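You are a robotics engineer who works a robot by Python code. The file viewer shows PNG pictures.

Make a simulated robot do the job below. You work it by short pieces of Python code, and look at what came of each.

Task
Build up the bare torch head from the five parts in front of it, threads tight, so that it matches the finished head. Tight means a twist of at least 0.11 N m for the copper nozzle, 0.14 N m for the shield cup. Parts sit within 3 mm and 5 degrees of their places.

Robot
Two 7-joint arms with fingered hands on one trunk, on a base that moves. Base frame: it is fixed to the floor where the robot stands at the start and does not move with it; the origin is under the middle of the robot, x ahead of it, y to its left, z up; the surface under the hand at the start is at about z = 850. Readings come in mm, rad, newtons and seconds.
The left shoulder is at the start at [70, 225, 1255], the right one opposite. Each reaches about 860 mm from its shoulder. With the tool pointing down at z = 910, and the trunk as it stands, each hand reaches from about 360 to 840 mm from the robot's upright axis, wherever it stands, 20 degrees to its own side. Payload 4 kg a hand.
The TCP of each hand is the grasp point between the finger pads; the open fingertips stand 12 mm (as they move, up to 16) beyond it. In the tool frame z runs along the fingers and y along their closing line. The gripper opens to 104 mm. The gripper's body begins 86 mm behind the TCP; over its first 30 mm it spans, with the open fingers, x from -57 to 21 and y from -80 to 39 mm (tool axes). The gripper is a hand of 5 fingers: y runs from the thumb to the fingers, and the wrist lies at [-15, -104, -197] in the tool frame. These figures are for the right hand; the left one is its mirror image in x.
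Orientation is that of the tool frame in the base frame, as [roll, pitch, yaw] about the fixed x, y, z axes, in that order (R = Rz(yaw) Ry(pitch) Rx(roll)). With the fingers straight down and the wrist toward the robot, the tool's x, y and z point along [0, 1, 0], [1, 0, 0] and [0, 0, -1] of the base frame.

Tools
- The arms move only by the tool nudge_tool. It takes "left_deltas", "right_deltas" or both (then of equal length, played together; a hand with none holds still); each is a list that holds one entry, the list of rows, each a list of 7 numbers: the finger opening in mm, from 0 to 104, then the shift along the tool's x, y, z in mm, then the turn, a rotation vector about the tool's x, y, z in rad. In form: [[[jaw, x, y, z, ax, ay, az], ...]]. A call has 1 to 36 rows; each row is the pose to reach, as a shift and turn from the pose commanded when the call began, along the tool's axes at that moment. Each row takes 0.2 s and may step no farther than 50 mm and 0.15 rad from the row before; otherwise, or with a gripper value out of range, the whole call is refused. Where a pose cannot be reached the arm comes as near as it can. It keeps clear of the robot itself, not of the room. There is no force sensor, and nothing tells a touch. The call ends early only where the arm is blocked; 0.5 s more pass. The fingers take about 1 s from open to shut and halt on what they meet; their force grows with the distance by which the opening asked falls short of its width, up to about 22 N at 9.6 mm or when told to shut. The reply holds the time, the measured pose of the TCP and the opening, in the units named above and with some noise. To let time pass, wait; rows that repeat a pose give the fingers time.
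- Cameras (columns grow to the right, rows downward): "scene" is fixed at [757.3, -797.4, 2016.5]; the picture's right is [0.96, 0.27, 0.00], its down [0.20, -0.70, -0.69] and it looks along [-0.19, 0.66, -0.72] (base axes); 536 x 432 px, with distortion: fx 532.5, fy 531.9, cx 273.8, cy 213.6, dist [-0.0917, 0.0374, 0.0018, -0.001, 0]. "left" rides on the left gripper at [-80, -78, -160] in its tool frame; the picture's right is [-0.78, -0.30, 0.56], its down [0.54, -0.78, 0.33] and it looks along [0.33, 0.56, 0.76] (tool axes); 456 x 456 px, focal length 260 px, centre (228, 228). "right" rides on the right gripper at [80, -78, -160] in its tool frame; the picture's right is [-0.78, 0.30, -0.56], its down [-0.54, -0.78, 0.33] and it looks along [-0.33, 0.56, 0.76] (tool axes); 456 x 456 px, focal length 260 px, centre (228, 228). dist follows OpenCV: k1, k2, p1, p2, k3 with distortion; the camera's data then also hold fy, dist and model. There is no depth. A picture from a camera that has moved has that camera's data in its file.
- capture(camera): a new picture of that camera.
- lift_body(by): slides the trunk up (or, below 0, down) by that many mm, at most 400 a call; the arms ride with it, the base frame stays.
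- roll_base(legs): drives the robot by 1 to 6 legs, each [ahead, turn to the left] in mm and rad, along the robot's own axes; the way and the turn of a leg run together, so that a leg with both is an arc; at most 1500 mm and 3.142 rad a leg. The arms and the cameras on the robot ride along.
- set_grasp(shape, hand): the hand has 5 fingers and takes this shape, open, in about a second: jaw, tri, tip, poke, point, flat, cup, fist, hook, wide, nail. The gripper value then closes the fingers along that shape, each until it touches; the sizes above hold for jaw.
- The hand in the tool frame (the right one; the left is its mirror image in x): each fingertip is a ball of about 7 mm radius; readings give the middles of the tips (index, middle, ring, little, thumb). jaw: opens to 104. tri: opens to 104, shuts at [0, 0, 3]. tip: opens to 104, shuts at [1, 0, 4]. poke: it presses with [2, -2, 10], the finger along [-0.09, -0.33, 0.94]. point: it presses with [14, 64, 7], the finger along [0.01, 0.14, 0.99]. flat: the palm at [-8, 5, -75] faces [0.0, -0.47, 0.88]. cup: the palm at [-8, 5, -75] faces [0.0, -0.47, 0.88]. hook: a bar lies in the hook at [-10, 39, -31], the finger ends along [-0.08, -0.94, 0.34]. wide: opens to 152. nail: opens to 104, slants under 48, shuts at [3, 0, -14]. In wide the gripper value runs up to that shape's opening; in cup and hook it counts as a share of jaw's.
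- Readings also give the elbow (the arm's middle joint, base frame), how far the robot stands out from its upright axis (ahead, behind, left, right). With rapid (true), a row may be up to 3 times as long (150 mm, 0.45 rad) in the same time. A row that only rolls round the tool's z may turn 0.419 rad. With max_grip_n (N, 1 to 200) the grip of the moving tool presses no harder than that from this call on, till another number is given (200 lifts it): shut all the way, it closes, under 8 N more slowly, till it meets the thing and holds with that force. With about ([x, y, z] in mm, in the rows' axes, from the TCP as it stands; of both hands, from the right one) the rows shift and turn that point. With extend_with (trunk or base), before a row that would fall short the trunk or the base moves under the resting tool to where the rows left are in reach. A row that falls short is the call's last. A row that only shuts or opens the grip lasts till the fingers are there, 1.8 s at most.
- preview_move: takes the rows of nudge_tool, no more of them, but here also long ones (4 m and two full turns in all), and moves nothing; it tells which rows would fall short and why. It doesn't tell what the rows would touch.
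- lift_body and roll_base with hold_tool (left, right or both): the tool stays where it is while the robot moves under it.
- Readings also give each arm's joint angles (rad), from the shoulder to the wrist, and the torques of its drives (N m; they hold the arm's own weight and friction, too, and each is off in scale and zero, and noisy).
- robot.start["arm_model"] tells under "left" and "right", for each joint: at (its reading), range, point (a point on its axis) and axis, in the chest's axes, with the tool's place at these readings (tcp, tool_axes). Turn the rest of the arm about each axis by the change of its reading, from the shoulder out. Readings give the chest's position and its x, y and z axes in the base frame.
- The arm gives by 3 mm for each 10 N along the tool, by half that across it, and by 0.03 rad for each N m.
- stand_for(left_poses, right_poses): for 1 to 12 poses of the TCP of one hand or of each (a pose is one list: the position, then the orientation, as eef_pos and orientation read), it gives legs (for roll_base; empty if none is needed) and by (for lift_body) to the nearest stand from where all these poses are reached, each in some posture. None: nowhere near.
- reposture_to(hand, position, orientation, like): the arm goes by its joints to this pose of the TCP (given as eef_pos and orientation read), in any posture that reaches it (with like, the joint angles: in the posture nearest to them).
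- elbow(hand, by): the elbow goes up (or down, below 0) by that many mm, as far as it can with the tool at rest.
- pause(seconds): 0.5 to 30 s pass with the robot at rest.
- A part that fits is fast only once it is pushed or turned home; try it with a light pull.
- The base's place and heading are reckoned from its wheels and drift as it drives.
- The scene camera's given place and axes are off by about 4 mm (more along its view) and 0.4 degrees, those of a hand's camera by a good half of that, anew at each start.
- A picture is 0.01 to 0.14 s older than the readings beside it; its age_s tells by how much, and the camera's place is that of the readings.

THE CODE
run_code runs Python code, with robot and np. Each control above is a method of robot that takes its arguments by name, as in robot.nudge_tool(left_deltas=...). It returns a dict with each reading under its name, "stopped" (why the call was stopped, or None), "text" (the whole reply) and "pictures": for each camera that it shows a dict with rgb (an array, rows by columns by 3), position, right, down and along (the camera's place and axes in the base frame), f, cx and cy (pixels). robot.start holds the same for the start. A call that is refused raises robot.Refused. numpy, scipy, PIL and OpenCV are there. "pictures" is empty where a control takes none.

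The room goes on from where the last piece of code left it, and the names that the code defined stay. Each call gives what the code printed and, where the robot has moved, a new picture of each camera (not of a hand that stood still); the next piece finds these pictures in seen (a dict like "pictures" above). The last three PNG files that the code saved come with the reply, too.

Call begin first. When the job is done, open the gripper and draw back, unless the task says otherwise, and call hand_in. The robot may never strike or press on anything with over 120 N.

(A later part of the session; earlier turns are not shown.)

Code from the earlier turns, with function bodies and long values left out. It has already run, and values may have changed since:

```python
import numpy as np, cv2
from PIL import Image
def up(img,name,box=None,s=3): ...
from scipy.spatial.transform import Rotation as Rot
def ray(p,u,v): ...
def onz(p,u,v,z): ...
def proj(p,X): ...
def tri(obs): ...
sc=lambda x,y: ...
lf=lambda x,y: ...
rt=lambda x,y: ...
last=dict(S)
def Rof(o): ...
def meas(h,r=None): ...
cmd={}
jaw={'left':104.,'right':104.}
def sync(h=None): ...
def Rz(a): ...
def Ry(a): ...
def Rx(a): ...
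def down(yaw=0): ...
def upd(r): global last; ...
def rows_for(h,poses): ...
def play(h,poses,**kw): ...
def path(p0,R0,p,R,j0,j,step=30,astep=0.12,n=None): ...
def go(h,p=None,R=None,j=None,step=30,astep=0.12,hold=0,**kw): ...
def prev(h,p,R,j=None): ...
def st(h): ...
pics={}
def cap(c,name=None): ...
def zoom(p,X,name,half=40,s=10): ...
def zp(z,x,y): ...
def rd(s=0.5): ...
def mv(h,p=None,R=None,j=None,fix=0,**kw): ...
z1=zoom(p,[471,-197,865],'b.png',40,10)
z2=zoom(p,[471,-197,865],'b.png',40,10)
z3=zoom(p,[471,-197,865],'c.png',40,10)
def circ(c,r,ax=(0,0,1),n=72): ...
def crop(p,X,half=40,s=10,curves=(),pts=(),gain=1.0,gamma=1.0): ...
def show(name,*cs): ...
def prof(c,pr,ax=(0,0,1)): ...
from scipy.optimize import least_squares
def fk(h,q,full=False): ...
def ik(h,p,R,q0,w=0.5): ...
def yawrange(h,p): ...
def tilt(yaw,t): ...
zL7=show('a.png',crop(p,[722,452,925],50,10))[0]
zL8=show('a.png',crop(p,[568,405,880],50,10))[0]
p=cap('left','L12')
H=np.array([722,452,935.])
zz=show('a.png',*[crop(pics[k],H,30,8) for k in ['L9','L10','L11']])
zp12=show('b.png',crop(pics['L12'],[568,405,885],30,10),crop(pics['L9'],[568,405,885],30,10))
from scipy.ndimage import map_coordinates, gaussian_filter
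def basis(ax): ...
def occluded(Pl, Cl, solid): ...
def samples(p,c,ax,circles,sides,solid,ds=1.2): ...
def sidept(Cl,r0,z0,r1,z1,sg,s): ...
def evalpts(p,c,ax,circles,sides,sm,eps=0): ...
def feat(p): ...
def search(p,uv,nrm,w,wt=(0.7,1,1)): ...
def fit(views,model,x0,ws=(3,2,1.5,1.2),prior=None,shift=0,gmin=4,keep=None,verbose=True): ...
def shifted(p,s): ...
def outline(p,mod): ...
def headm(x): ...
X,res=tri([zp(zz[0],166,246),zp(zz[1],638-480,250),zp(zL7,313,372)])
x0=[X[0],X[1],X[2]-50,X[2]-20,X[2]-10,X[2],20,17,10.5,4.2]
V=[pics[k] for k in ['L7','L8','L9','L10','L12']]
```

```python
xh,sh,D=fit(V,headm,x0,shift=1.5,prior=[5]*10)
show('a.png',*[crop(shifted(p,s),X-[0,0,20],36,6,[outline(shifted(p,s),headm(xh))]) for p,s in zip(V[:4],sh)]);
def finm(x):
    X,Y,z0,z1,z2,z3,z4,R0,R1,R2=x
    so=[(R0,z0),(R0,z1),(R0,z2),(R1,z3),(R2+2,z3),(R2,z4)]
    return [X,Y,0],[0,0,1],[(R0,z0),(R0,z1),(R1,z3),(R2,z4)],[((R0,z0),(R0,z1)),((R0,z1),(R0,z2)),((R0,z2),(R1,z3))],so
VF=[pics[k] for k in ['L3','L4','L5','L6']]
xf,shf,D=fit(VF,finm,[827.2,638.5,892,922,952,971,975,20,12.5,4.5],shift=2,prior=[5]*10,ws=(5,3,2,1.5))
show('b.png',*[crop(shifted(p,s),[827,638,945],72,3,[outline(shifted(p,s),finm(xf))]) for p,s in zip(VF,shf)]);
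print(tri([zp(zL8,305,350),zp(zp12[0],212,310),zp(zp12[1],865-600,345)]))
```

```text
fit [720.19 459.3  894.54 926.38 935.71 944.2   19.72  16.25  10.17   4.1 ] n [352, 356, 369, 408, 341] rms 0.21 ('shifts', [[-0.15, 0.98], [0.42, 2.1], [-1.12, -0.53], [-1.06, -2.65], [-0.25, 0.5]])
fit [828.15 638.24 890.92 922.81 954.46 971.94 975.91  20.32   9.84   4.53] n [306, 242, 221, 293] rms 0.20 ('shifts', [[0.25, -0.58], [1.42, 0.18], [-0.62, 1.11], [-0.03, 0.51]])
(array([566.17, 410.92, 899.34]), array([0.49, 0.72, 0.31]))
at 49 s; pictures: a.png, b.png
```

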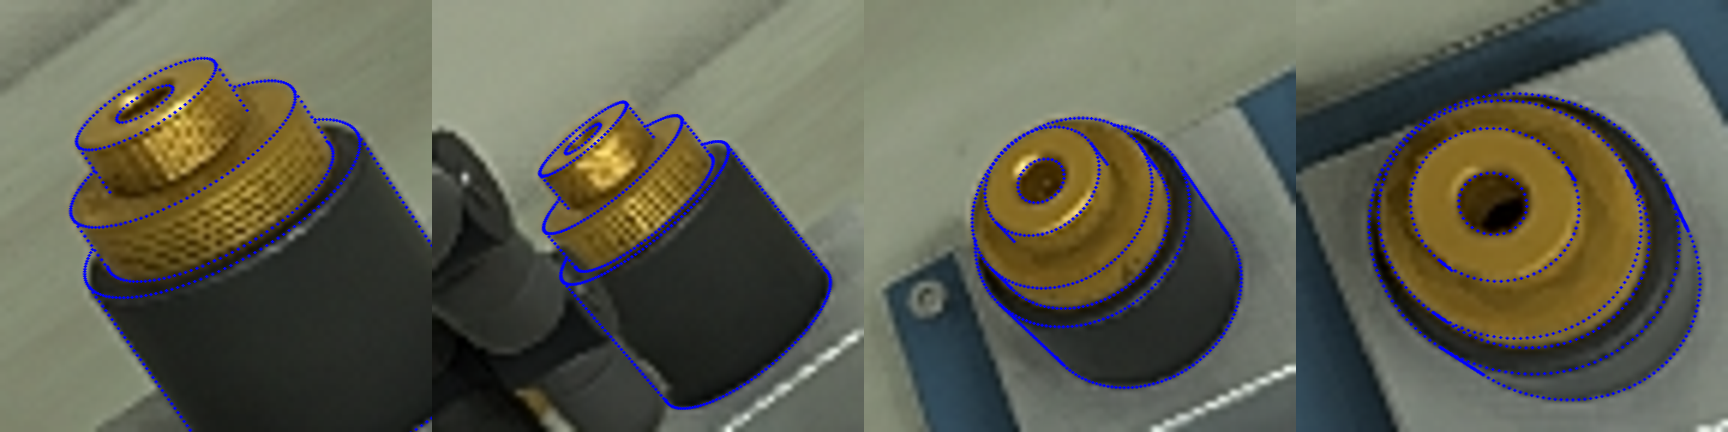

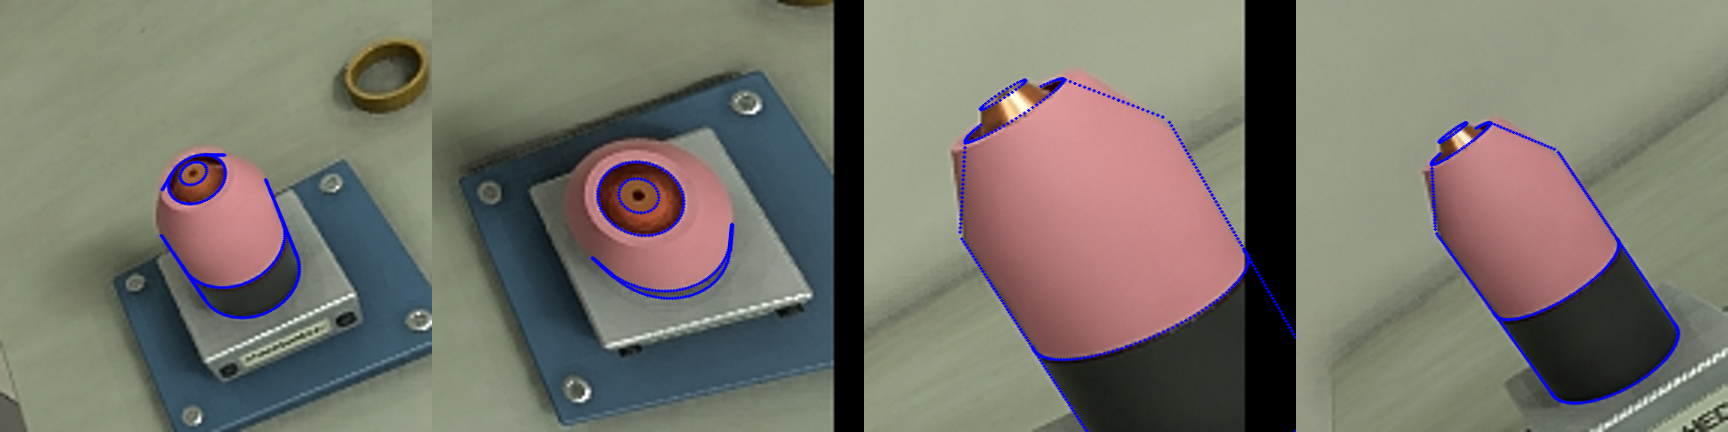

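```python
mv('left',[600,660,1120],down(0),j=104); print(last['left_elbow'])
r=upd(robot.elbow(hand='left',by=200)); print(last['left_elbow']); sync()
mv('right',[600,60,1000],down(0)); p=cap('right','R4')
mv('right',[680,40,990],down(0)); p=cap('right','R5')
mv('right',[640,330,1020],down(0)); p=cap('right','R6'); st('right')
W=np.array([667,124,862.])
zw=show('a.png',crop(pics['R4'],W,24,12),crop(pics['R5'],W,24,12))
zc=show('b.png',crop(pics['R4'],[526,192,880],50,6),crop(pics['R6'],[721,459,920],50,6))
```

```text
[321.3, 852.6, 1134.8]
[270.1, 888.0, 1285.1]
right pos [ 639.9  330.6 1019.5] err [-0.1  0.6 -0.5] rot err(deg) [-0.17 -0.15 -0.05] open 103.5 q [ 1.31  0.41 -1.48  2.07  0.7  -1.71  1.58]
at 65 s; pictures: scene, right, left, a.png, b.png
```

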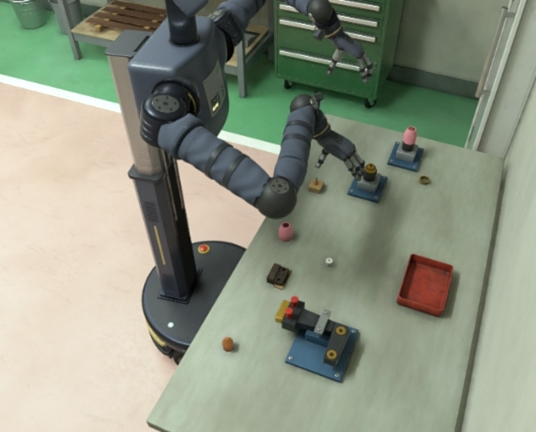

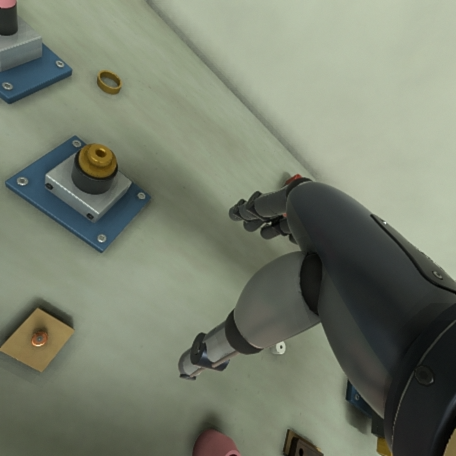

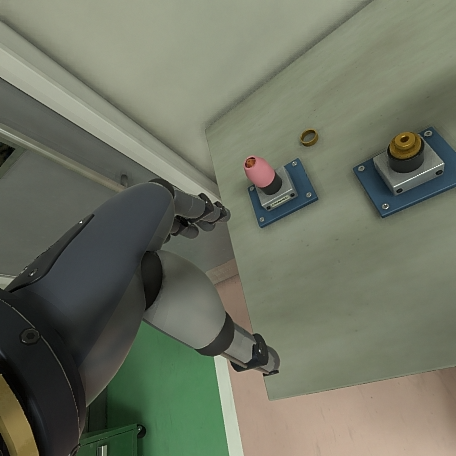

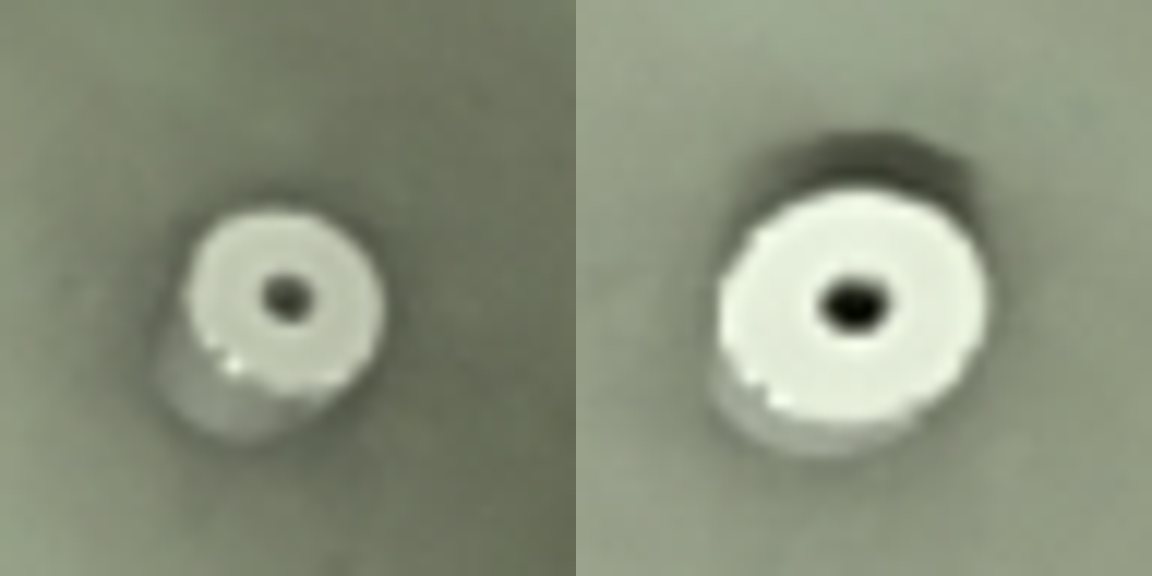

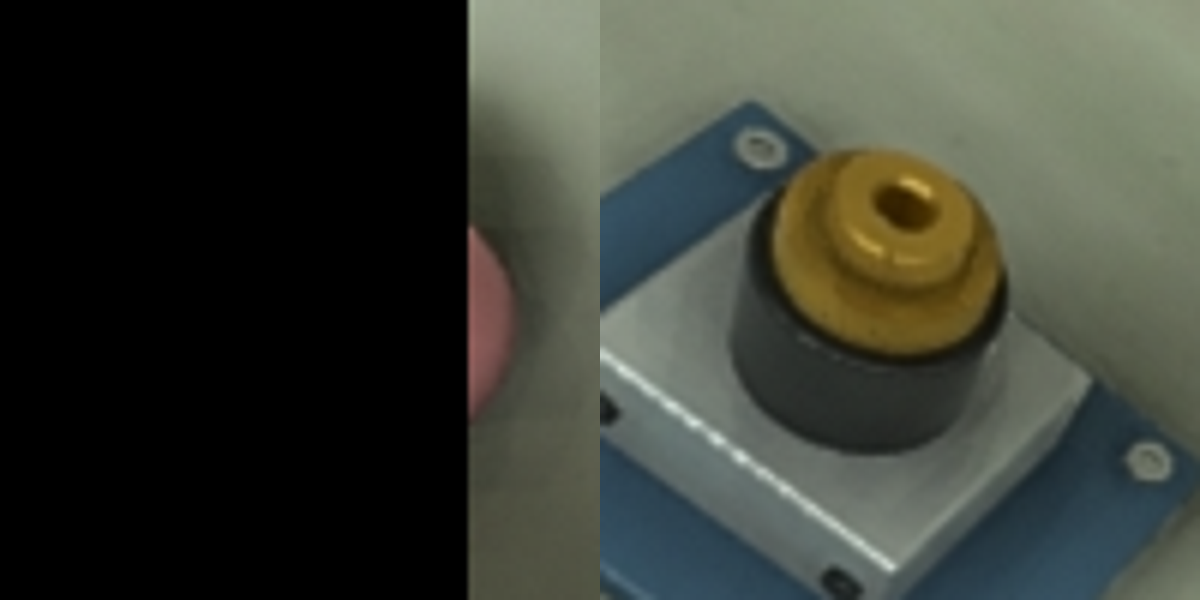

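```python
CAM={'left':np.array([-78.65,-77.3,-160.]),'right':np.array([80.,-78,-160])}
def viewpose(h,target,R,dist,uv):
    """TCP position so that the target shows at pixel uv at that distance"""
    ax={'left':np.array([[-0.776,-0.296,0.557],[0.535,-0.776,0.333],[0.334,0.557,0.761]]),'right':np.array([[-0.776,0.296,-0.557],[-0.535,-0.777,0.332],[-0.335,0.556,0.761]])}[h]
    d=ax.T@np.array([(uv[0]-228)/259.6,(uv[1]-228)/259.6,1]);d/=np.linalg.norm(d)
    return np.array(target,float)-R@(d*dist+CAM[h])
H=np.array([721,459,930.])
plan=[('right',40,280,(130,230)),('right',75,280,(120,260)),('right',75,300,(190,130)),('right',20,330,(200,120)),('right',-20,300,(110,280))]
for i,(h,yw,d,uv) in enumerate(plan):
    P=viewpose(h,H,down(yw),d,uv); P[2]=max(P[2],1010); t=prev(h,P,down(yw)); print(yw,P,t[:120].split('\n')[0])
    if 'every row' in t:
        mv(h,P,down(yw)); rd(); cap(h,'RC%d'%i)
mv('right',[560,100,1100],down(20)); rd(); cap('right','RC9')
st('right')
```

```text
40 [ 736.45  383.32 1025.09] every row is in reach
75 [ 776.67  435.19 1035.52] every row is in reach
75 [ 755.24  298.59 1010.  ] every row is in reach
20 [ 577.33  330.84 1010.  ] every row is in reach
-20 [ 708.04  404.16 1060.38] every row is in reach
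right pos [ 564.    99.  1104.4] err [ 4.  -1.   4.4] rot err(deg) [-0.17 -0.03  0.07] open 103.5 q [ 1.45  1.46 -1.3   2.5   1.24 -1.2   0.79]
at 90 s; pictures: scene, right
```

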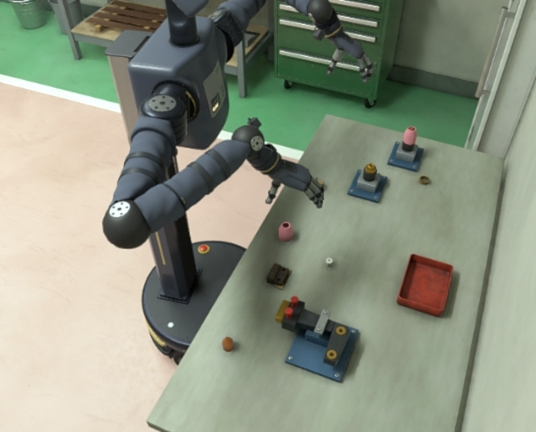

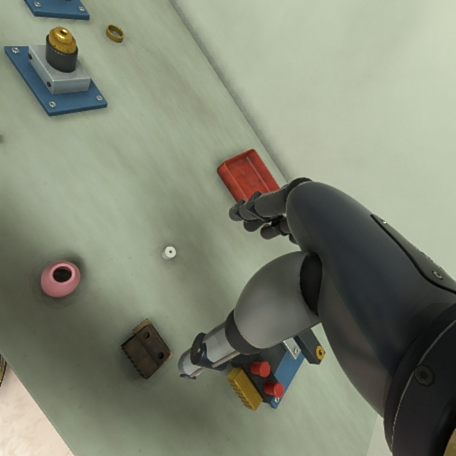

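```python
mv('right',[560,0,1100],down(0))
plan=[('left',-40,280,(326,230)),('left',-80,280,(336,260)),('left',-80,300,(266,130)),('left',-20,330,(256,120)),('left',25,300,(346,280)),('left',-120,290,(330,230))]
for i,(h,yw,d,uv) in enumerate(plan):
    P=viewpose(h,H,down(yw),d,uv); P[2]=max(P[2],1030); t=prev(h,P,down(yw)); print(yw,P,t[:120].split('\n')[0])
    if 'every row' in t:
        mv(h,P,down(yw)); rd(); cap(h,'LC%d'%i)
st('left')
ks=[k for k in pics if k[1]=='C']
print(ks)
ims=[pics[k]['rgb'] for k in ks]
while len(ims)%4: ims.append(np.zeros_like(ims[0]))
Image.fromarray(np.concatenate([np.concatenate(ims[i:i+4],1) for i in range(0,len(ims),4)],0).astype(np.uint8)).save('a.png')
```

```text
-40 [ 735.05  534.44 1030.  ] every row is in reach
-80 [ 777.3   478.62 1035.45] every row is in reach
-80 [ 767.89  616.45 1030.  ] every row is in reach
-20 [ 576.18  586.46 1030.  ] every row is in reach
25 [ 702.86  511.11 1060.33] every row is in reach
-120 [ 801.35  458.79 1035.07] every row is in reach
left pos [ 801.6  457.  1034. ] err [ 0.25 -1.79 -1.07] rot err(deg) [-0.16 -0.1   0.03] open 97.1 q [ 1.48  0.08 -1.41  0.29  2.02 -1.73 -1.88]
['RC0', 'RC1', 'RC2', 'RC3', 'RC4', 'RC9', 'LC0', 'LC1', 'LC2', 'LC3', 'LC4', 'LC5']
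at 120 s; pictures: scene, right, left, a.png
```

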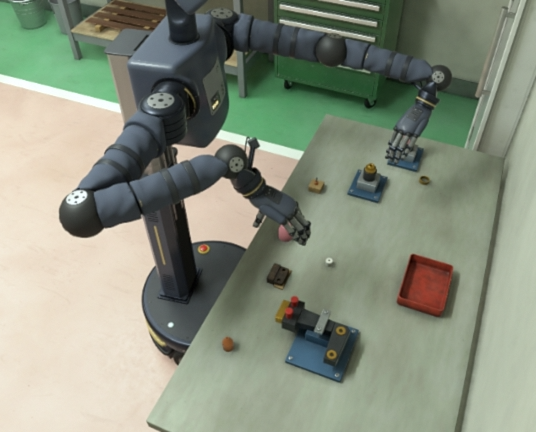

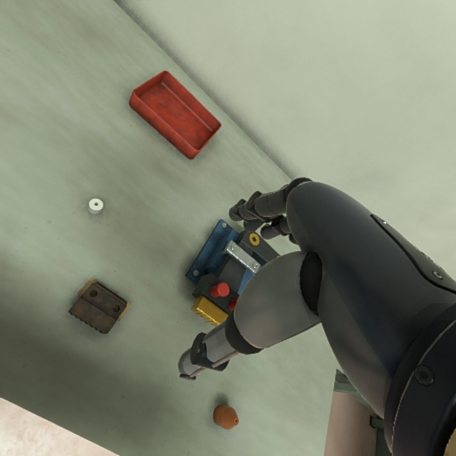

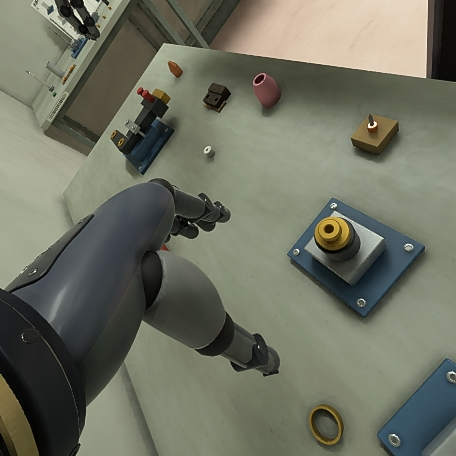

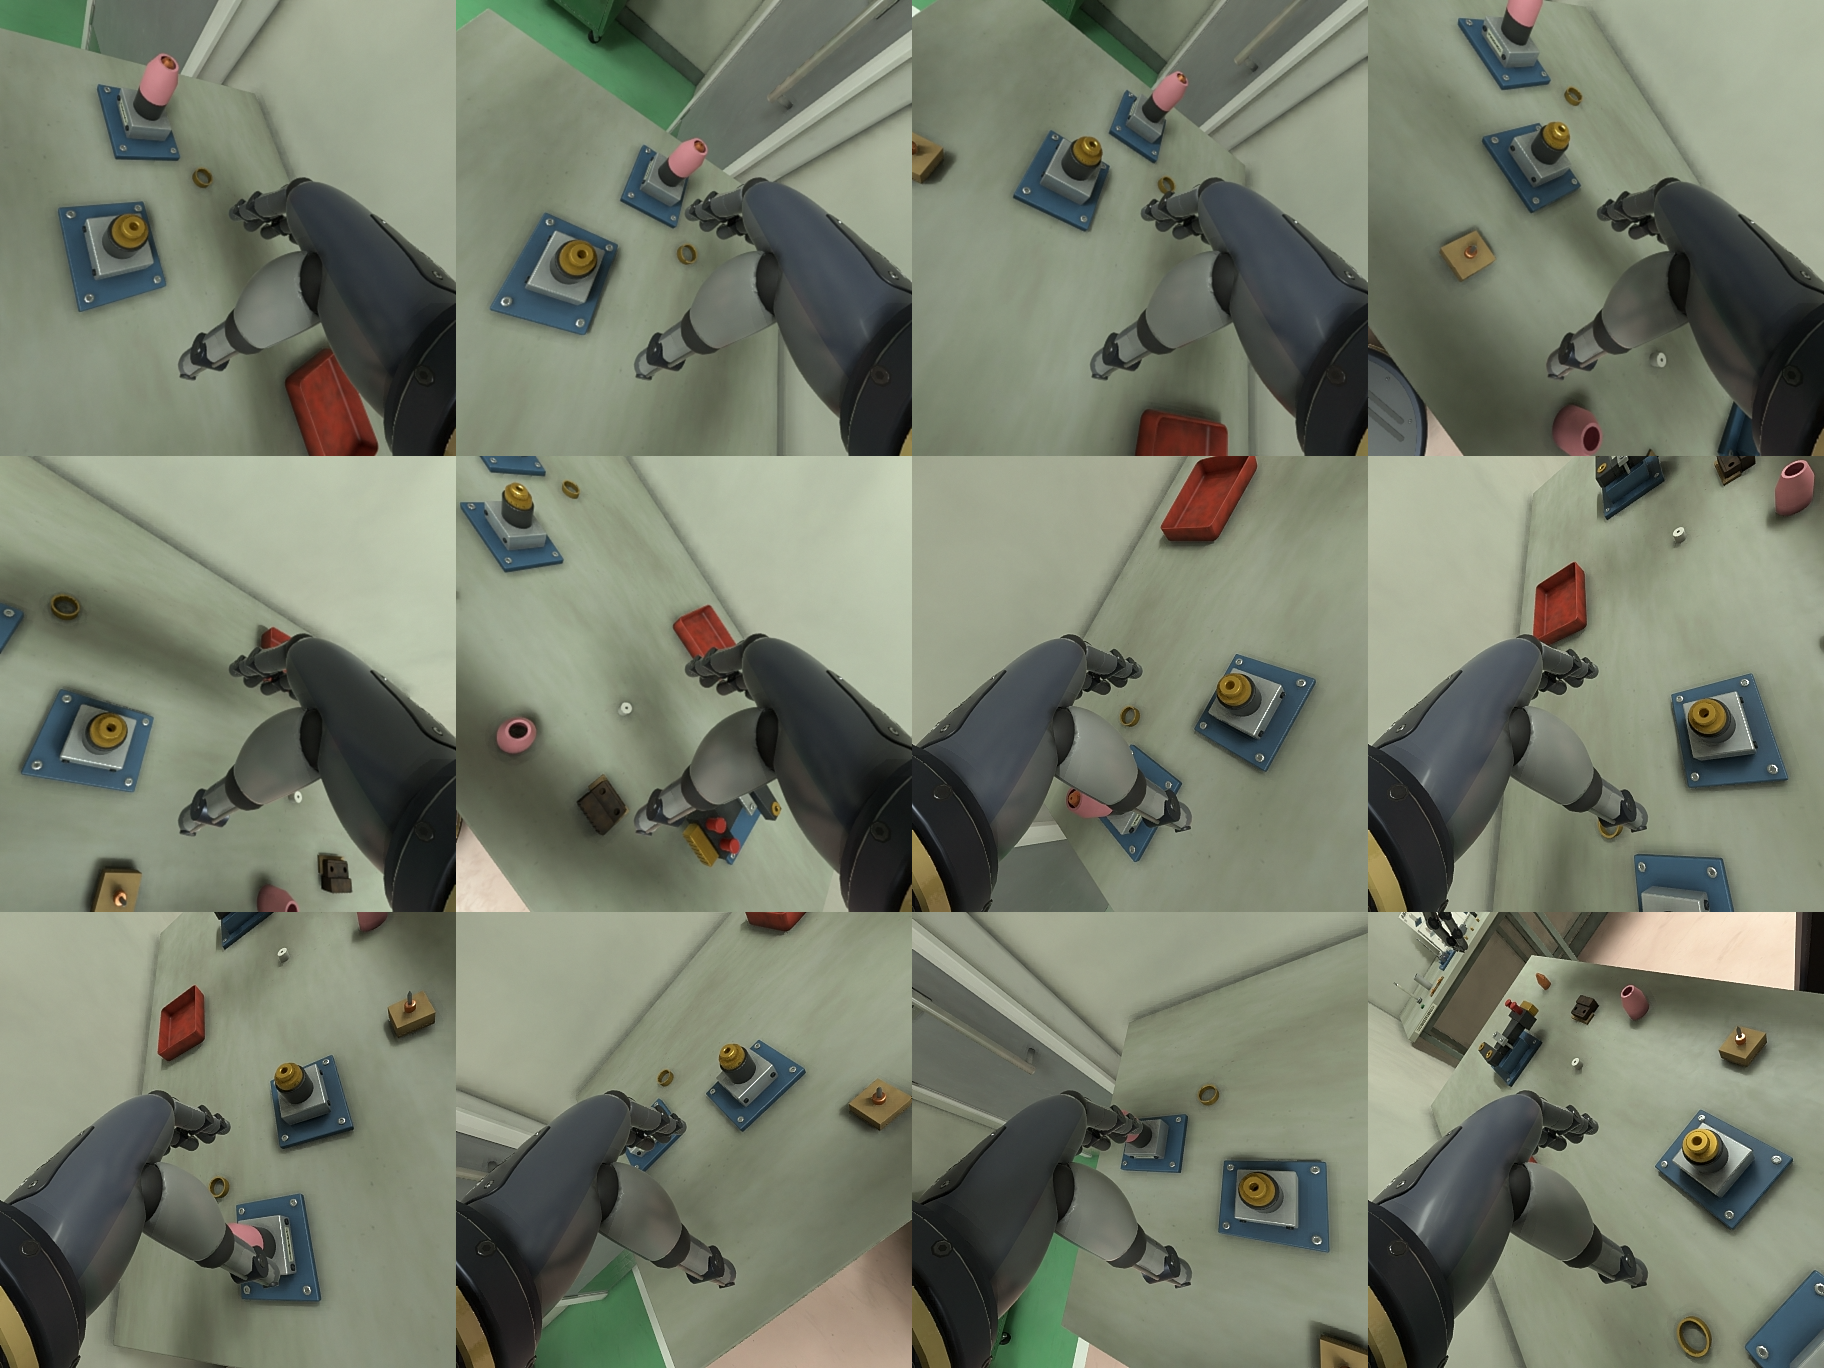

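```python
mv('left',[680,620,1100],down(-30))
p=pics['RC1']
SCR=[onz(p,*uv,863) for uv in [(94,217),(153,248),(124,323),(50,301)]]
p=pics['L4']; SCR+=[onz(p,*uv,863) for uv in [(341,283),(427,253),(370,350)]]
SCR.append(onz(pics['L3'],398,213,863)); SCR=np.array(SCR); print(SCR)
def findscrew(p,X,tol=5):
    if (X-p['position'])@p['along']<50: return None
    uv=proj(p,X)
    if (uv<12).any() or (uv>443).any(): return None
    u0,v0=np.round(uv).astype(int)-12
    a=p['rgb'][v0:v0+25,u0:u0+25].astype(np.float32)
    a=cv2.resize(a,None,fx=4,fy=4,interpolation=cv2.INTER_CUBIC)
    b=(a[...,2]-a[...,0])/(a[...,2]+a[...,0]+10)
    m=(b<0.14).astype(np.uint8)
    n,lab,stt,cen=cv2.connectedComponentsWithStats(m)
    ring=proj(p,circ(X,4.6)); A=cv2.contourArea(ring.astype(np.float32))*16
    best=None
    for i in range(1,n):
        x,y,w,h,ar=stt[i]
        if x==0 or y==0 or x+w==100 or y+h==100: continue
        cs,_=cv2.findContours((lab==i).astype(np.uint8),cv2.RETR_EXTERNAL,cv2.CHAIN_APPROX_NONE)
        hull=cv2.convexHull(cs[0]);M=cv2.moments(hull)
        if not 0.5*A<M['m00']<1.8*A: continue
        c=np.array([M['m10'],M['m01']])/M['m00'];c=(c+.5)/4-.5+[u0,v0]
        if np.linalg.norm(c-uv)<tol: best=c
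    return best
ks=[k for k in pics if k not in('L1','R1','R2','R3')]
OB=[]
for k in ks:
    for i,X in enumerate(SCR):
        c=findscrew(pics[k],X)
        if c is not None: OB.append((k,i,c))
    p=pics[k]; uv=proj(p,[721,459,944])
    if k not in('L11','L3','L4','L5','L6','R4','R5') and (uv>20).all() and (uv<430).all():
        x,sh,D=fit([p],lambda x:headm(xh),[0.],shift=10,prior=[1],ws=(5,3,2,1.5),verbose=False)
        OB.append((k,8,proj(p,[xh[0],xh[1],xh[5]])+sh[0])); OB.append((k,9,proj(p,[xh[0],xh[1],xh[2]+15])+sh[0])) if 0 else None
print(len(OB),{k:[i for kk,i,c in OB if kk==k] for k in ks})
def corr(p,m):
    Rc=np.stack([p['right'],p['down'],p['along']],1);U,_,Vt=np.linalg.svd(Rc);Rc=U@Vt
    q=dict(p);q['position']=p['position']+Rc@m[:3];Rn=Rc@Rot.from_rotvec(m[3:6]/1000).as_matrix()
    q['right'],q['down'],q['along']=Rn.T;return q
ks=[k for k in ks if sum(kk==k for kk,i,c in OB)>=2]
def bres(y,sv=(0.7,2.0)):
    Pt=y[:27].reshape(9,3);M={'L':y[27:33],'R':y[33:39]};pv=y[39:].reshape(-1,6);r=[]
    for j,k in enumerate(ks):
        q=corr(pics[k],M[k[0]]+pv[j])
        ob=[(i,c) for kk,i,c in OB if kk==k]
        r.append(((np.atleast_2d(proj(q,Pt[[i for i,c in ob]]))-np.array([c for i,c in ob]))/0.25).ravel())
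    r+= [y[27:30]/2.5,y[30:33]/4,y[33:36]/2.5,y[36:39]/4,(pv[:,:3]/sv[0]).ravel(),(pv[:,3:]/sv[1]).ravel(),(Pt[:8,2]-Pt[:8,2].mean())/0.3]
    return np.concatenate(r)
y0=np.r_[SCR.ravel(),xh[0],xh[1],xh[5],np.zeros(12+6*len(ks))]
s=least_squares(bres,y0,loss='soft_l1',max_nfev=20)
y=s.x;print(y[:27].reshape(9,3));print('L',y[27:33],'R',y[33:39]);
for k,v in zip(ks,y[39:].reshape(-1,6)): print(k,v)
print(np.sqrt(np.mean(s.fun[:2*len(OB)]**2))*.25)
```

```text
[[688.26 522.82 863.  ]
 [768.35 506.12 863.  ]
 [755.83 407.92 863.  ]
 [677.24 418.26 863.  ]
 [872.39 680.83 863.  ]
 [859.54 583.12 863.  ]
 [793.64 691.5  863.  ]
 [784.17 593.96 863.  ]]
84 {'L2': [6, 7], 'L3': [5, 6, 7], 'L4': [4, 5, 6], 'L5': [6], 'L6': [6, 7], 'L7': [8], 'L8': [3, 8], 'L9': [2, 3, 7, 8], 'L10': [1, 2, 3, 5, 7, 8], 'L11': [2, 3, 7], 'L12': [3, 8], 'R4': [], 'R5': [], 'R6': [3, 8], 'RC0': [2, 3, 7, 8], 'RC1': [0, 1, 2, 3, 5, 7, 8], 'RC2': [2, 3, 7, 8], 'RC3': [0, 3, 7, 8], 'RC4': [1, 2, 3, 8], 'RC9': [3, 8], 'LC0': [1, 2, 3, 6, 8], 'LC1': [1, 2, 3, 5, 7, 8], 'LC2': [1, 4, 5, 6, 7, 8], 'LC3': [3, 8], 'LC4': [1, 2, 3, 5, 7, 8], 'LC5': [1, 2, 8]}
[[691.2  515.81 862.93]
 [768.69 505.54 862.93]
 [755.92 408.45 862.96]
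 [678.58 418.55 862.85]
 [872.92 683.86 862.94]
 [860.08 586.62 862.96]
 [795.14 693.85 862.92]
 [782.59 596.71 862.81]
 [723.4  461.97 940.94]]
L [-1.18  0.82  0.07 -2.27 -1.26  0.54] R [-0.12 -0.26  3.68 -3.34 -0.83  1.52]
L2 [ 0.1  -0.01 -0.09  0.02  0.6  -0.14]
L3 [-0.13  0.34 -0.03 -0.6  -0.3   0.46]
L4 [-0.42 -0.03  0.23  0.36 -1.43  0.49]
L6 [-0.16 -0.33 -0.25  0.29 -0.07 -0.57]
L8 [ 0.37 -0.16  0.14  0.22  0.81 -0.34]
L9 [ 0.12 -0.09 -0.45  0.26  0.26 -0.66]
L10 [-0.64  0.03  0.7  -0.38 -1.23  0.34]
L11 [ 0.04  0.19  0.   -0.48  0.13 -0.02]
L12 [ 0.4  -0.43  0.07  1.09  0.93  0.01]
R6 [ 0.47  0.03 -0.03 -0.37  0.8   0.09]
RC0 [ 0.13 -0.28 -0.3   1.25  0.04  0.07]
RC1 [-0.14  0.32  0.45 -2.18 -0.43  0.91]
RC2 [-0.36  0.22  0.18 -1.53 -0.28 -0.12]
RC3 [ 0.17 -0.07 -0.11  0.18  0.44  0.15]
RC4 [-0.04 -0.07  0.43 -0.07  0.47 -0.43]
RC9 [-0.19 -0.16 -0.4   1.6  -1.44 -0.25]
LC0 [-0.09 -0.19 -0.44  0.43 -0.26  1.07]
LC1 [ 0.    0.49 -0.37 -1.55 -0.01  0.26]
LC2 [ 0.14 -0.2   1.03  0.79  0.04 -0.78]
LC3 [-0.25  0.1   0.1  -0.42 -0.98  0.15]
LC4 [-0.01  0.34 -0.35 -0.42 -0.1   0.11]
LC5 [ 0.34  0.06  0.15 -0.29  1.02 -0.2 ]
0.06713231963075751
at 126 s; pictures: scene, left
```

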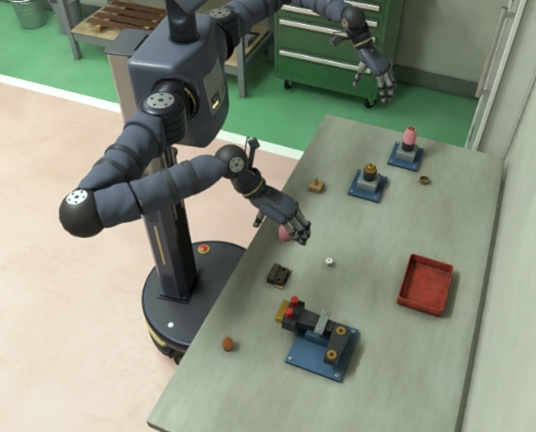

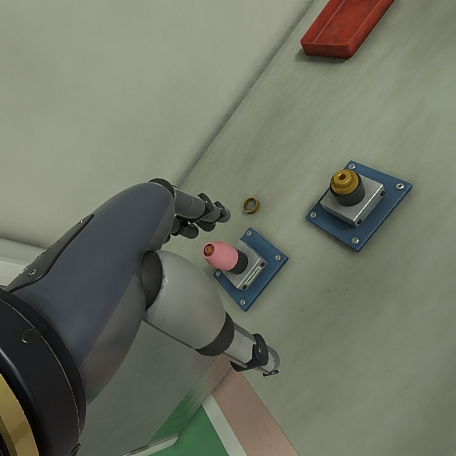

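```python
SCR=y[:24].reshape(8,3).copy(); MC={'L':y[27:33].copy(),'R':y[33:39].copy()}
ks=[k for k in pics if k not in('L1','R1','R2','R3')]
OB2=[o for o in OB if o[1]==8]
for k in ks:
    for i,X in enumerate(SCR):
        c=findscrew(corr(pics[k],MC[k[0]]),X,2.5)
        if c is not None: OB2.append((k,i,c))
OB=OB2; ks=[k for k in ks if sum(kk==k for kk,i,c in OB)>=1]
y0=np.r_[y[:39],np.zeros(6*len(ks))]
s=least_squares(bres,y0,loss='soft_l1',max_nfev=20); y=s.x
print(len(OB),y[:27].reshape(9,3));print('L',y[27:33],'R',y[33:39]); print(np.sqrt(np.mean(s.fun[:2*len(OB)]**2))*.25)
SCR=y[:24].reshape(8,3).copy(); MC={'L':y[27:33].copy(),'R':y[33:39].copy()}
PV=dict(zip(ks,y[39:].reshape(-1,6)))
def cp(k): return corr(pics[k],MC[k[0]]+PV.get(k,0))
V=[cp(k) for k in ['L7','L8','L9','L10','LC1','LC2','LC5','RC1','RC2','RC3']]
xh,sh,D=fit(V,headm,[723.5,462.1,891,923,932.5,941,20,16.4,10.3,4.1],shift=0.4,prior=[5]*10,ws=(2,1.5,1.2))
def finm(x):
    X,Y,z0,z1,z2,z3,z4,R0,R1,R2,Ri=x
    so=[(R0,z0),(R0,z1),(R0,z2),(R1,z3),(R2+2,z3),(R2,z4)]
    return [X,Y,0],[0,0,1],[(R0,z0),(R0,z1),(R1,z3),(Ri,z3),(R2,z4)],[((R0,z0),(R0,z1)),((R0,z1),(R0,z2)),((R0,z2),(R1,z3))],so
VF=[cp(k) for k in ['L3','L4','L5','L6']]
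xf,shf,D=fit(VF,finm,[827.7,640.2,891,923,953,972,976,20.3,13,4.5,9.9],shift=0.5,prior=[5]*11,ws=(2,1.5,1.2))
def pinm(x):
    X,Y,z0,z1,z2,z3,Rc,Rp=x
    return [X,Y,0],[0,0,1],[(Rc,z0),(Rc,z1),(Rp,z1)],[((Rc,z0),(Rc,z1)),((Rp,z1),(Rp,z2)),((Rp,z2),(0.2,z3))],[(Rc,z0),(Rc,z1),(Rp,z1),(Rp,z2),(0.2,z3)]
VP=[cp(k) for k in ['L8','L12','LC2','LC3','LC5','RC3']]
X,res=tri([(cp('L8'),)+zp(zL8,305,350)[1:],(cp('L9'),)+zp(zp12[1],865-600,345)[1:]]);print(X,res)
xp,sh,D=fit(VP,pinm,[X[0],X[1],X[2]-30,X[2]-21,X[2]-5,X[2],6,2.3],shift=0.6,prior=[3]*8,ws=(2.5,1.5,1.2))
show('a.png',*[crop(shifted(p,s_),[xp[0],xp[1],882],30,5,[outline(shifted(p,s_),pinm(xp))]) for p,s_ in zip(VP[:5],sh)]);
def ringm(x):
    X,Y,z0,z1,Ro,Ri=x
    return [X,Y,0],[0,0,1],[(Ro,z0),(Ro,z1),(Ri,z1)],[((Ro,z0),(Ro,z1))],[(Ro,z0),(Ro,z1)]
VR=[cp(k) for k in ['L3','L6','LC5','LC4','RC4']]
X=onz(VR[2],325,425,856);print(X)
xr,sh,D=fit(VR,ringm,[X[0],X[1],850,860,17,14.3],shift=0.6,prior=[3]*6,ws=(2,1.5,1.2,1))
show('b.png',*[crop(shifted(p,s_),[xr[0],xr[1],855],30,5,[outline(shifted(p,s_),ringm(xr))]) for p,s_ in zip(VR,sh)]);
```

```text
98 [[691.23 515.69 862.92]
 [768.67 505.53 862.97]
 [755.94 408.46 862.98]
 [678.6  418.54 862.85]
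 [872.95 683.95 862.93]
 [860.16 586.71 862.92]
 [795.16 693.92 862.87]
 [782.6  596.76 862.78]
 [723.39 461.99 941.01]]
L [-1.14  0.87  0.1  -2.25 -1.51  0.48] R [-0.09 -0.32  3.62 -3.34 -0.82  1.05]
0.06618344574271907
fit [723.53 462.01 890.85 923.3  932.49 941.26  20.07  16.64  10.31   4.18] n [357, 361, 376, 416, 402, 360, 391, 384, 341, 333] rms 0.21 ('shifts', [[0.08, 0.19], [0.06, 0.19], [0.09, 0.14], [0.08, 0.12], [0.08, 0.14], [0.02, 0.12], [-0.15, -0.04], [-0.03, -0.01], [0.19, -0.05], [-0.11, -0.08]])
fit [827.95 640.24 891.24 923.14 953.12 972.22 976.23  20.34  12.96   4.47   9.83] n [355, 294, 286, 358] rms 0.16 ('shifts', [[0.09, 0.26], [0.36, 0.34], [0.16, 0.89], [0.05, 0.55]])
[565.55 411.98 899.22] [0.03 0.03]
fit [565.57 412.03 869.4  878.26 893.63 899.06   5.82   2.26] n [95, 87, 95, 91, 97, 82] rms 0.17 ('shifts', [[-0.33, 0.22], [-0.16, -0.17], [-0.25, 0.23], [-0.0, -0.03], [-0.19, -0.42], [-0.06, 0.11]])
[899.55 536.89 856.  ]
fit [898.22 536.9  849.37 860.87  16.4   13.74] n [195, 208, 216, 188, 218] rms 0.17 ('shifts', [[0.28, 0.22], [0.22, 0.32], [-0.39, -0.68], [0.29, 0.23], [0.41, 0.38]])
at 126 s; pictures: a.png, b.png
```

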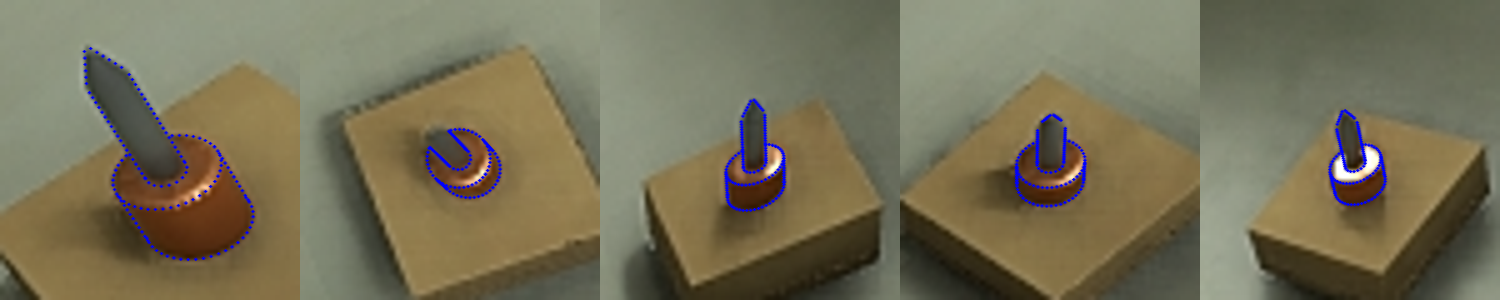

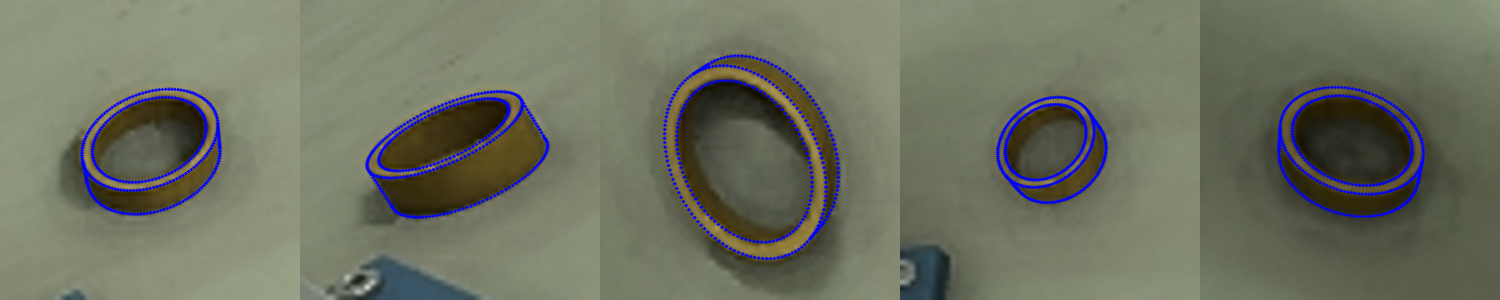

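```python
def slvm(x):
    X,Y,z0,z1,Ro,Ri=x
    return [X,Y,0],[0,0,1],[(Ro,z0),(Ro,z1),(Ri,z1)],[((Ro,z0),(Ro,z1))],[(Ro,z0),(Ro,z1)]
VW=[cp(k) for k in ['R4','R5','RC9']]
X,res=tri([(cp('R4'),)+zp(zw[0],287,299)[1:],(cp('R5'),)+zp(zw[1],855-576,305)[1:]]);print(X,res)
xw,sh,D=fit(VW,slvm,[X[0],X[1],850,X[2],9,2.6],shift=0.6,prior=[3,3,.5,3,3,3],ws=(2,1.5,1.2,1),gmin=2)
show('a.png',*[crop(shifted(p,s_),[xw[0],xw[1],860],20,8,[outline(shifted(p,s_),slvm(xw))]) for p,s_ in zip(VW,sh)]);
def nozm(x):
    X,Y,z0,z1,z2,Ro,Rt=x
    return [X,Y,0],[0,0,1],[(Ro,z0),(Ro,z1),(Rt,z2),(1.3,z2)],[((Ro,z0),(Ro,z1)),((Ro,z1),(Rt,z2))],[(Ro,z0),(Ro,z1),(Rt,z2)]
VN=[cp(k) for k in ['R1','R2','R3']]
X,res=tri([(cp('R1'),)+zp(z1,444,303)[1:],(cp('R2'),)+zp(z2,492,279)[1:],(cp('R3'),)+zp(z3,361,376)[1:]]);print(X,res)
xn,sh,D=fit(VN,nozm,[X[0],X[1],849,873,X[2],13.4,4.5],shift=1,prior=[3]*7,ws=(2,1.5,1.2,1))
show('b.png',*[crop(shifted(p,s_),[xn[0],xn[1],868],30,6,[outline(shifted(p,s_),nozm(xn))]) for p,s_ in zip(VN,sh)]);
def cupm(x):
    X,Y,z0,z1,z2,Ro,Rt,Ri=x
    return [X,Y,0],[0,0,1],[(Ro,z0),(Ro,z1),(Rt,z2),(Ri,z2)],[((Ro,z0),(Ro,z1)),((Ro,z1),(Rt,z2))],[(Ro,z0),(Ro,z1),(Rt,z2)]
VC=[cp(k) for k in ['RC9','LC5','LC1','RC3']]
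X,res=tri([(VC[0],62.5,274),(VC[1],260,80),(VC[2],430,13)]);print(X,res)
xc,sh,D=fit(VC,cupm,[X[0],X[1],850,880,899,20.3,13,9.8],shift=1,prior=[3]*8,ws=(2,1.5,1.2,1))
show('c.png',*[crop(shifted(p,s_),[xc[0],xc[1],875],36,5,[outline(shifted(p,s_),cupm(xc))]) for p,s_ in zip(VC,sh)]);
```

```text
[666.77 123.26 860.95] [0.53 0.53]
fit [670.11 123.41 850.71 850.87   9.91   2.17] n [117, 117, 117] rms 0.14 ('shifts', [[1.41, -0.18], [-0.97, 0.59], [0.58, -1.16]])
[ 470.44 -195.3   889.66] [0.74 0.2  0.54]
fit [ 468.66 -195.57  850.3   873.98  892.33   13.23    4.42] n [186, 173, 155] rms 0.15 ('shifts', [[-0.67, -0.98], [-0.53, 0.2], [2.22, -1.57]])
[522.44 192.55 895.37] [2.36 0.51 2.86]
fit [522.65 190.1  848.75 877.76 897.45  20.55  13.07   9.56] n [291, 268, 280, 230] rms 0.13 ('shifts', [[0.0, -1.74], [0.33, -0.14], [-0.15, 1.21], [0.01, -0.39]])
at 126 s; pictures: a.png, b.png, c.png
```

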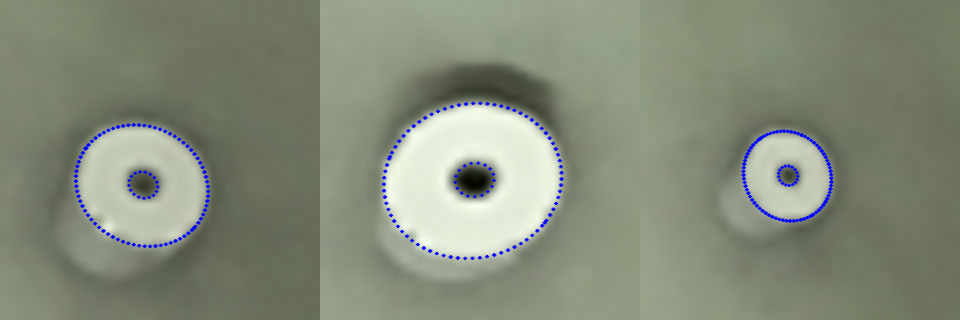

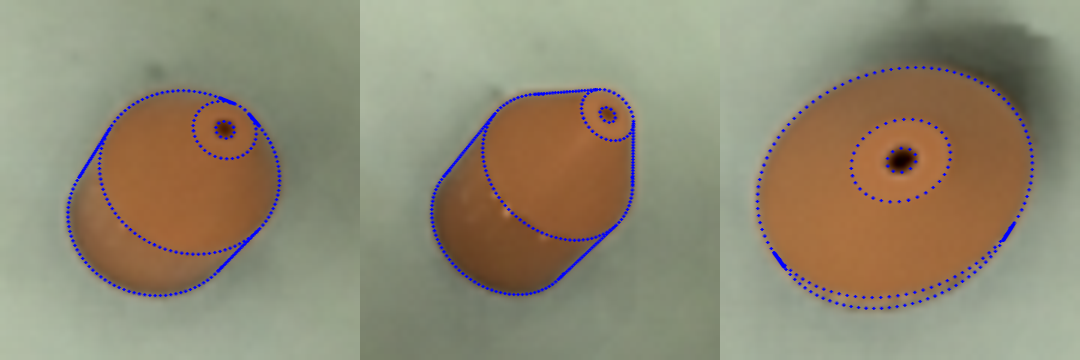

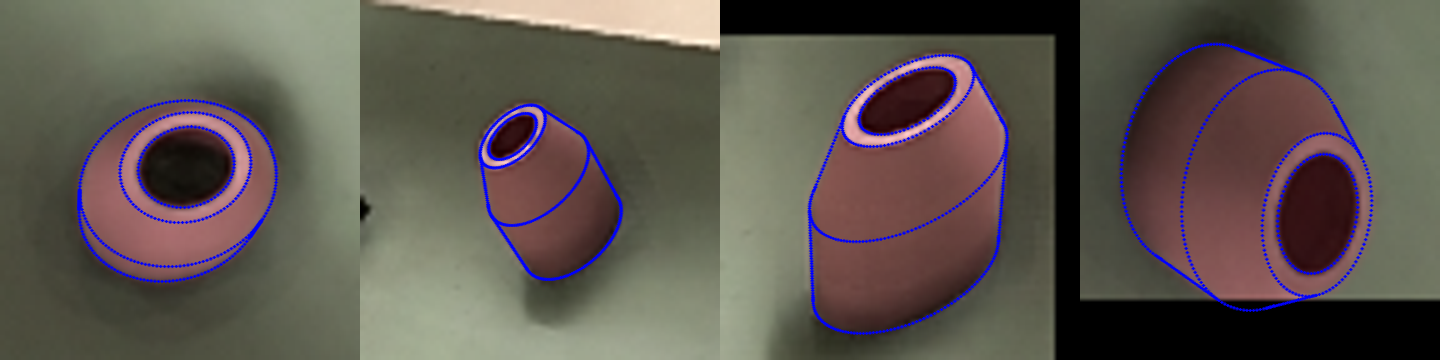

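```python
mv('left',[680,560,1080],down(-30))
FT={}
def setj(h,j,n=2,**kw):
    p,R=cmd[h]; return play(h,[(p,R,j)]*n,**kw)
for shp in ['tri','tip']:
    r=upd(robot.set_grasp(shape=shp,hand='left')); 
    print(shp,r['left_opening'],r['left_fingertips'])
    for j in [60,45,35,26,19,12,5,0]:
        r=setj('left',j,3); FT[shp,j]=np.array(r['left_fingertips']); print(j,r['left_opening'],r['left_fingertips'])
        if j in(26,12): cap('left','F%s%d'%(shp,j))
    st('left')
show('a.png',*[crop(pics[k],(225,275),70,3,gain=1.6) for k in ['Ftri26','Ftri12','Ftip26','Ftip12']]);
```

```text
tri 97.1 [[-8.3, 55.4, 3.3], [9.0, 58.7, 3.6], [25.1, -6.2, -52.9], [37.2, -8.2, -57.3], [-0.3, -59.3, 0.9]]
60 61.5 [[-7.9, 37.2, 3.3], [9.1, 36.6, 4.1], [25.1, -6.6, -55.3], [35.9, -8.3, -61.6], [0.2, -37.3, 2.9]]
45 46.2 [[-8.2, 29.4, 3.0], [8.4, 29.8, 3.6], [24.7, -7.0, -56.0], [35.9, -8.3, -61.6], [0.1, -31.3, 2.3]]
35 35.0 [[-8.3, 25.1, 3.7], [9.0, 24.4, 3.9], [24.7, -7.0, -56.0], [35.9, -8.3, -61.6], [0.3, -24.5, 2.5]]
26 27.5 [[-9.5, 19.6, 3.6], [9.1, 19.5, 3.5], [24.5, -7.6, -55.4], [36.9, -7.8, -61.2], [-0.5, -21.1, 3.0]]
19 18.1 [[-8.8, 16.7, 3.4], [8.7, 17.1, 3.9], [24.5, -7.6, -55.4], [37.6, -8.2, -62.3], [-0.4, -16.8, 3.7]]
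12 11.2 [[-9.3, 12.2, 3.7], [8.4, 13.0, 4.3], [25.1, -7.0, -55.4], [37.6, -8.2, -62.3], [0.5, -13.0, 3.2]]
5 3.8 [[-7.8, 9.4, 3.7], [8.9, 10.7, 3.9], [25.1, -7.0, -55.4], [34.9, -8.3, -61.0], [-0.3, -9.9, 2.5]]
0 0.0 [[-4.4, 5.1, 3.2], [9.2, 3.1, 3.4], [24.7, -6.6, -60.2], [35.7, -7.2, -65.4], [0.4, -1.1, 1.9]]
left pos [ 679.3  559.9 1080. ] err [-0.7 -0.1  0. ] rot err(deg) [-0.19  0.01 -0.07] open 0.0 q [ 1.56  1.11 -1.56  2.02  1.32 -0.98  0.43]
tip 94.7 [[-0.5, 53.6, 4.0], [8.7, -5.1, -44.2], [24.9, -6.5, -56.5], [36.0, -7.6, -65.5], [0.0, -53.2, 3.1]]
60 59.8 [[0.8, 37.0, 4.0], [9.0, -3.9, -46.8], [25.2, -7.7, -54.9], [36.4, -9.2, -62.2], [-0.8, -37.1, 2.6]]
45 44.6 [[0.3, 30.1, 3.9], [9.2, -4.2, -47.7], [25.2, -7.7, -54.9], [36.4, -9.2, -62.2], [0.2, -30.8, 3.5]]
35 35.3 [[0.6, 25.5, 3.5], [8.8, -4.2, -47.0], [25.2, -7.7, -54.9], [35.6, -9.1, -62.1], [0.3, -26.6, 3.5]]
26 25.3 [[0.3, 19.7, 3.9], [8.8, -4.2, -47.0], [25.2, -7.7, -54.9], [35.6, -9.1, -62.1], [0.3, -20.6, 3.3]]
19 18.2 [[0.1, 15.6, 3.9], [8.8, -4.2, -47.0], [25.2, -7.7, -54.9], [35.9, -7.7, -61.2], [-0.5, -17.1, 2.6]]
12 9.5 [[-1.0, 12.2, 4.8], [8.6, -3.4, -47.4], [24.6, -6.6, -56.0], [35.5, -7.6, -62.1], [0.5, -13.5, 3.4]]
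5 6.9 [[-1.8, 9.1, 3.9], [9.2, -4.0, -47.2], [24.6, -6.6, -56.0], [35.5, -7.6, -62.1], [0.4, -9.9, 3.4]]
0 0.2 [[-1.9, 3.5, 4.4], [8.5, -3.0, -53.1], [24.0, -7.0, -61.1], [36.1, -8.8, -67.4], [2.5, -4.3, 1.9]]
left pos [ 679.3  559.9 1080. ] err [-0.7 -0.1  0. ] rot err(deg) [-0.19  0.01 -0.07] open 0.2 q [ 1.56  1.11 -1.56  2.02  1.32 -0.98  0.43]
at 153 s; pictures: scene, left, a.png
```

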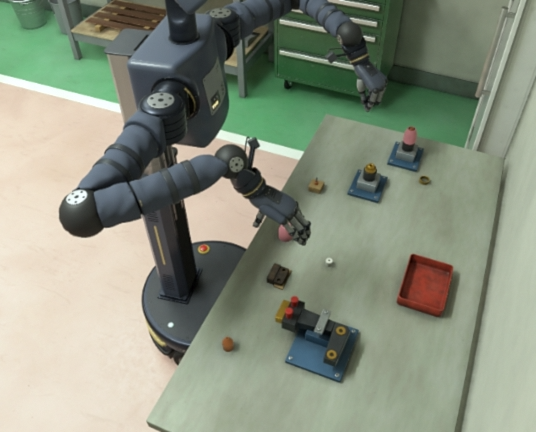

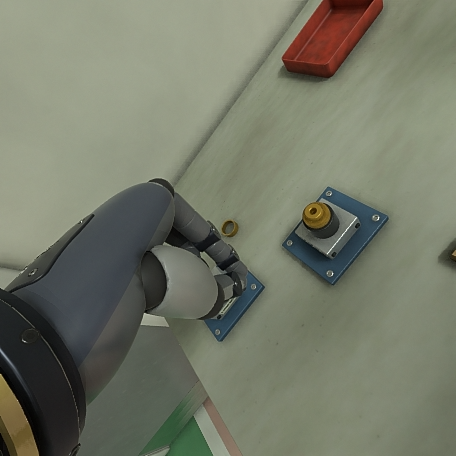

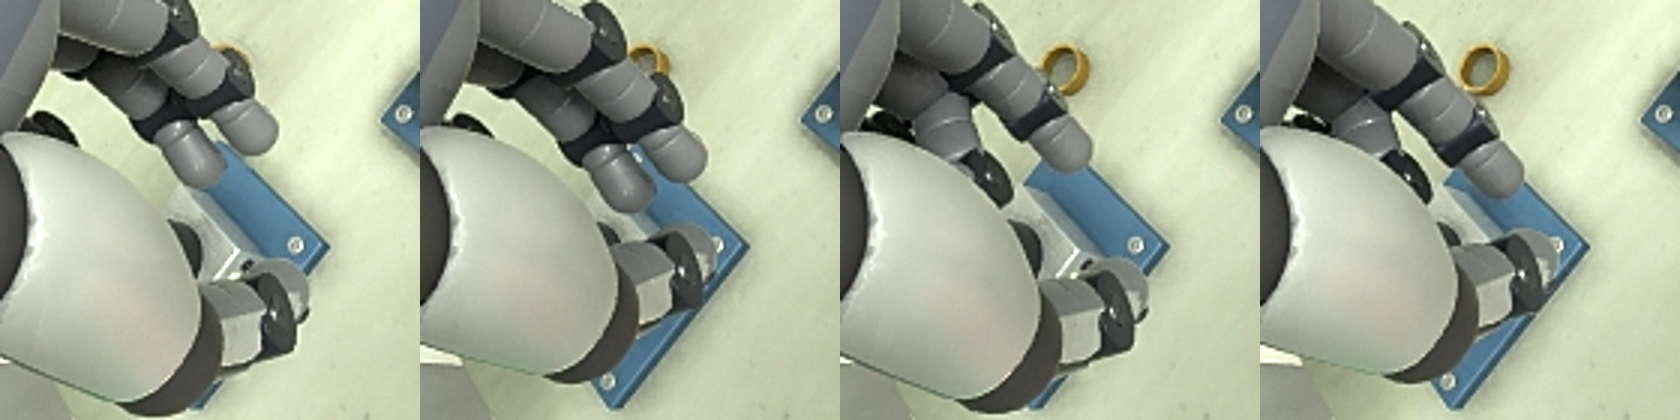

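```python
def cal(p,h): return corr(p,MC[h[0].upper()])
def capc(h,name=None):
    p=cal(cap(h),h); p['tool']=meas(h)
    if name: cpics[name]=p
    return p
cpics={}
upd(robot.set_grasp(shape='tri',hand='left')); jaw['left']=104
HX,HY=723.5,462.0
mv('left',[HX,HY,1000],down(-45),j=12,fix=1); st('left')
Ro=tilt(60,45); Po=viewpose('right',[HX,HY,955],Ro,200,(105,225)); print(Po, Po+Ro@CAM['right'],Po+Ro@np.array([-15,-104,-197]))
print(prev('right',Po,Ro))
```

```text
left pos [ 723.3  461.7 1001.5] err [-0.2 -0.3  1.5] rot err(deg) [-0.02 -0.11  0.09] open 9.1 q [ 1.47  0.78 -1.67  1.76  1.31 -0.78  0.26]
[790.62 404.21 973.23] [ 637.19  298.47 1031.21] [ 697.19  212.39 1038.99]
every row is in reach
right fingertips at the last pose, as now bent (base frame): [[806.0, 445.0, 1010.0], [821.0, 437.0, 1010.0], [835.0, 426.0, 1013.0], [840.0, 406.0, 1025.0], [769.0, 369.0, 928.0]]
at 157 s; pictures: scene, left
```

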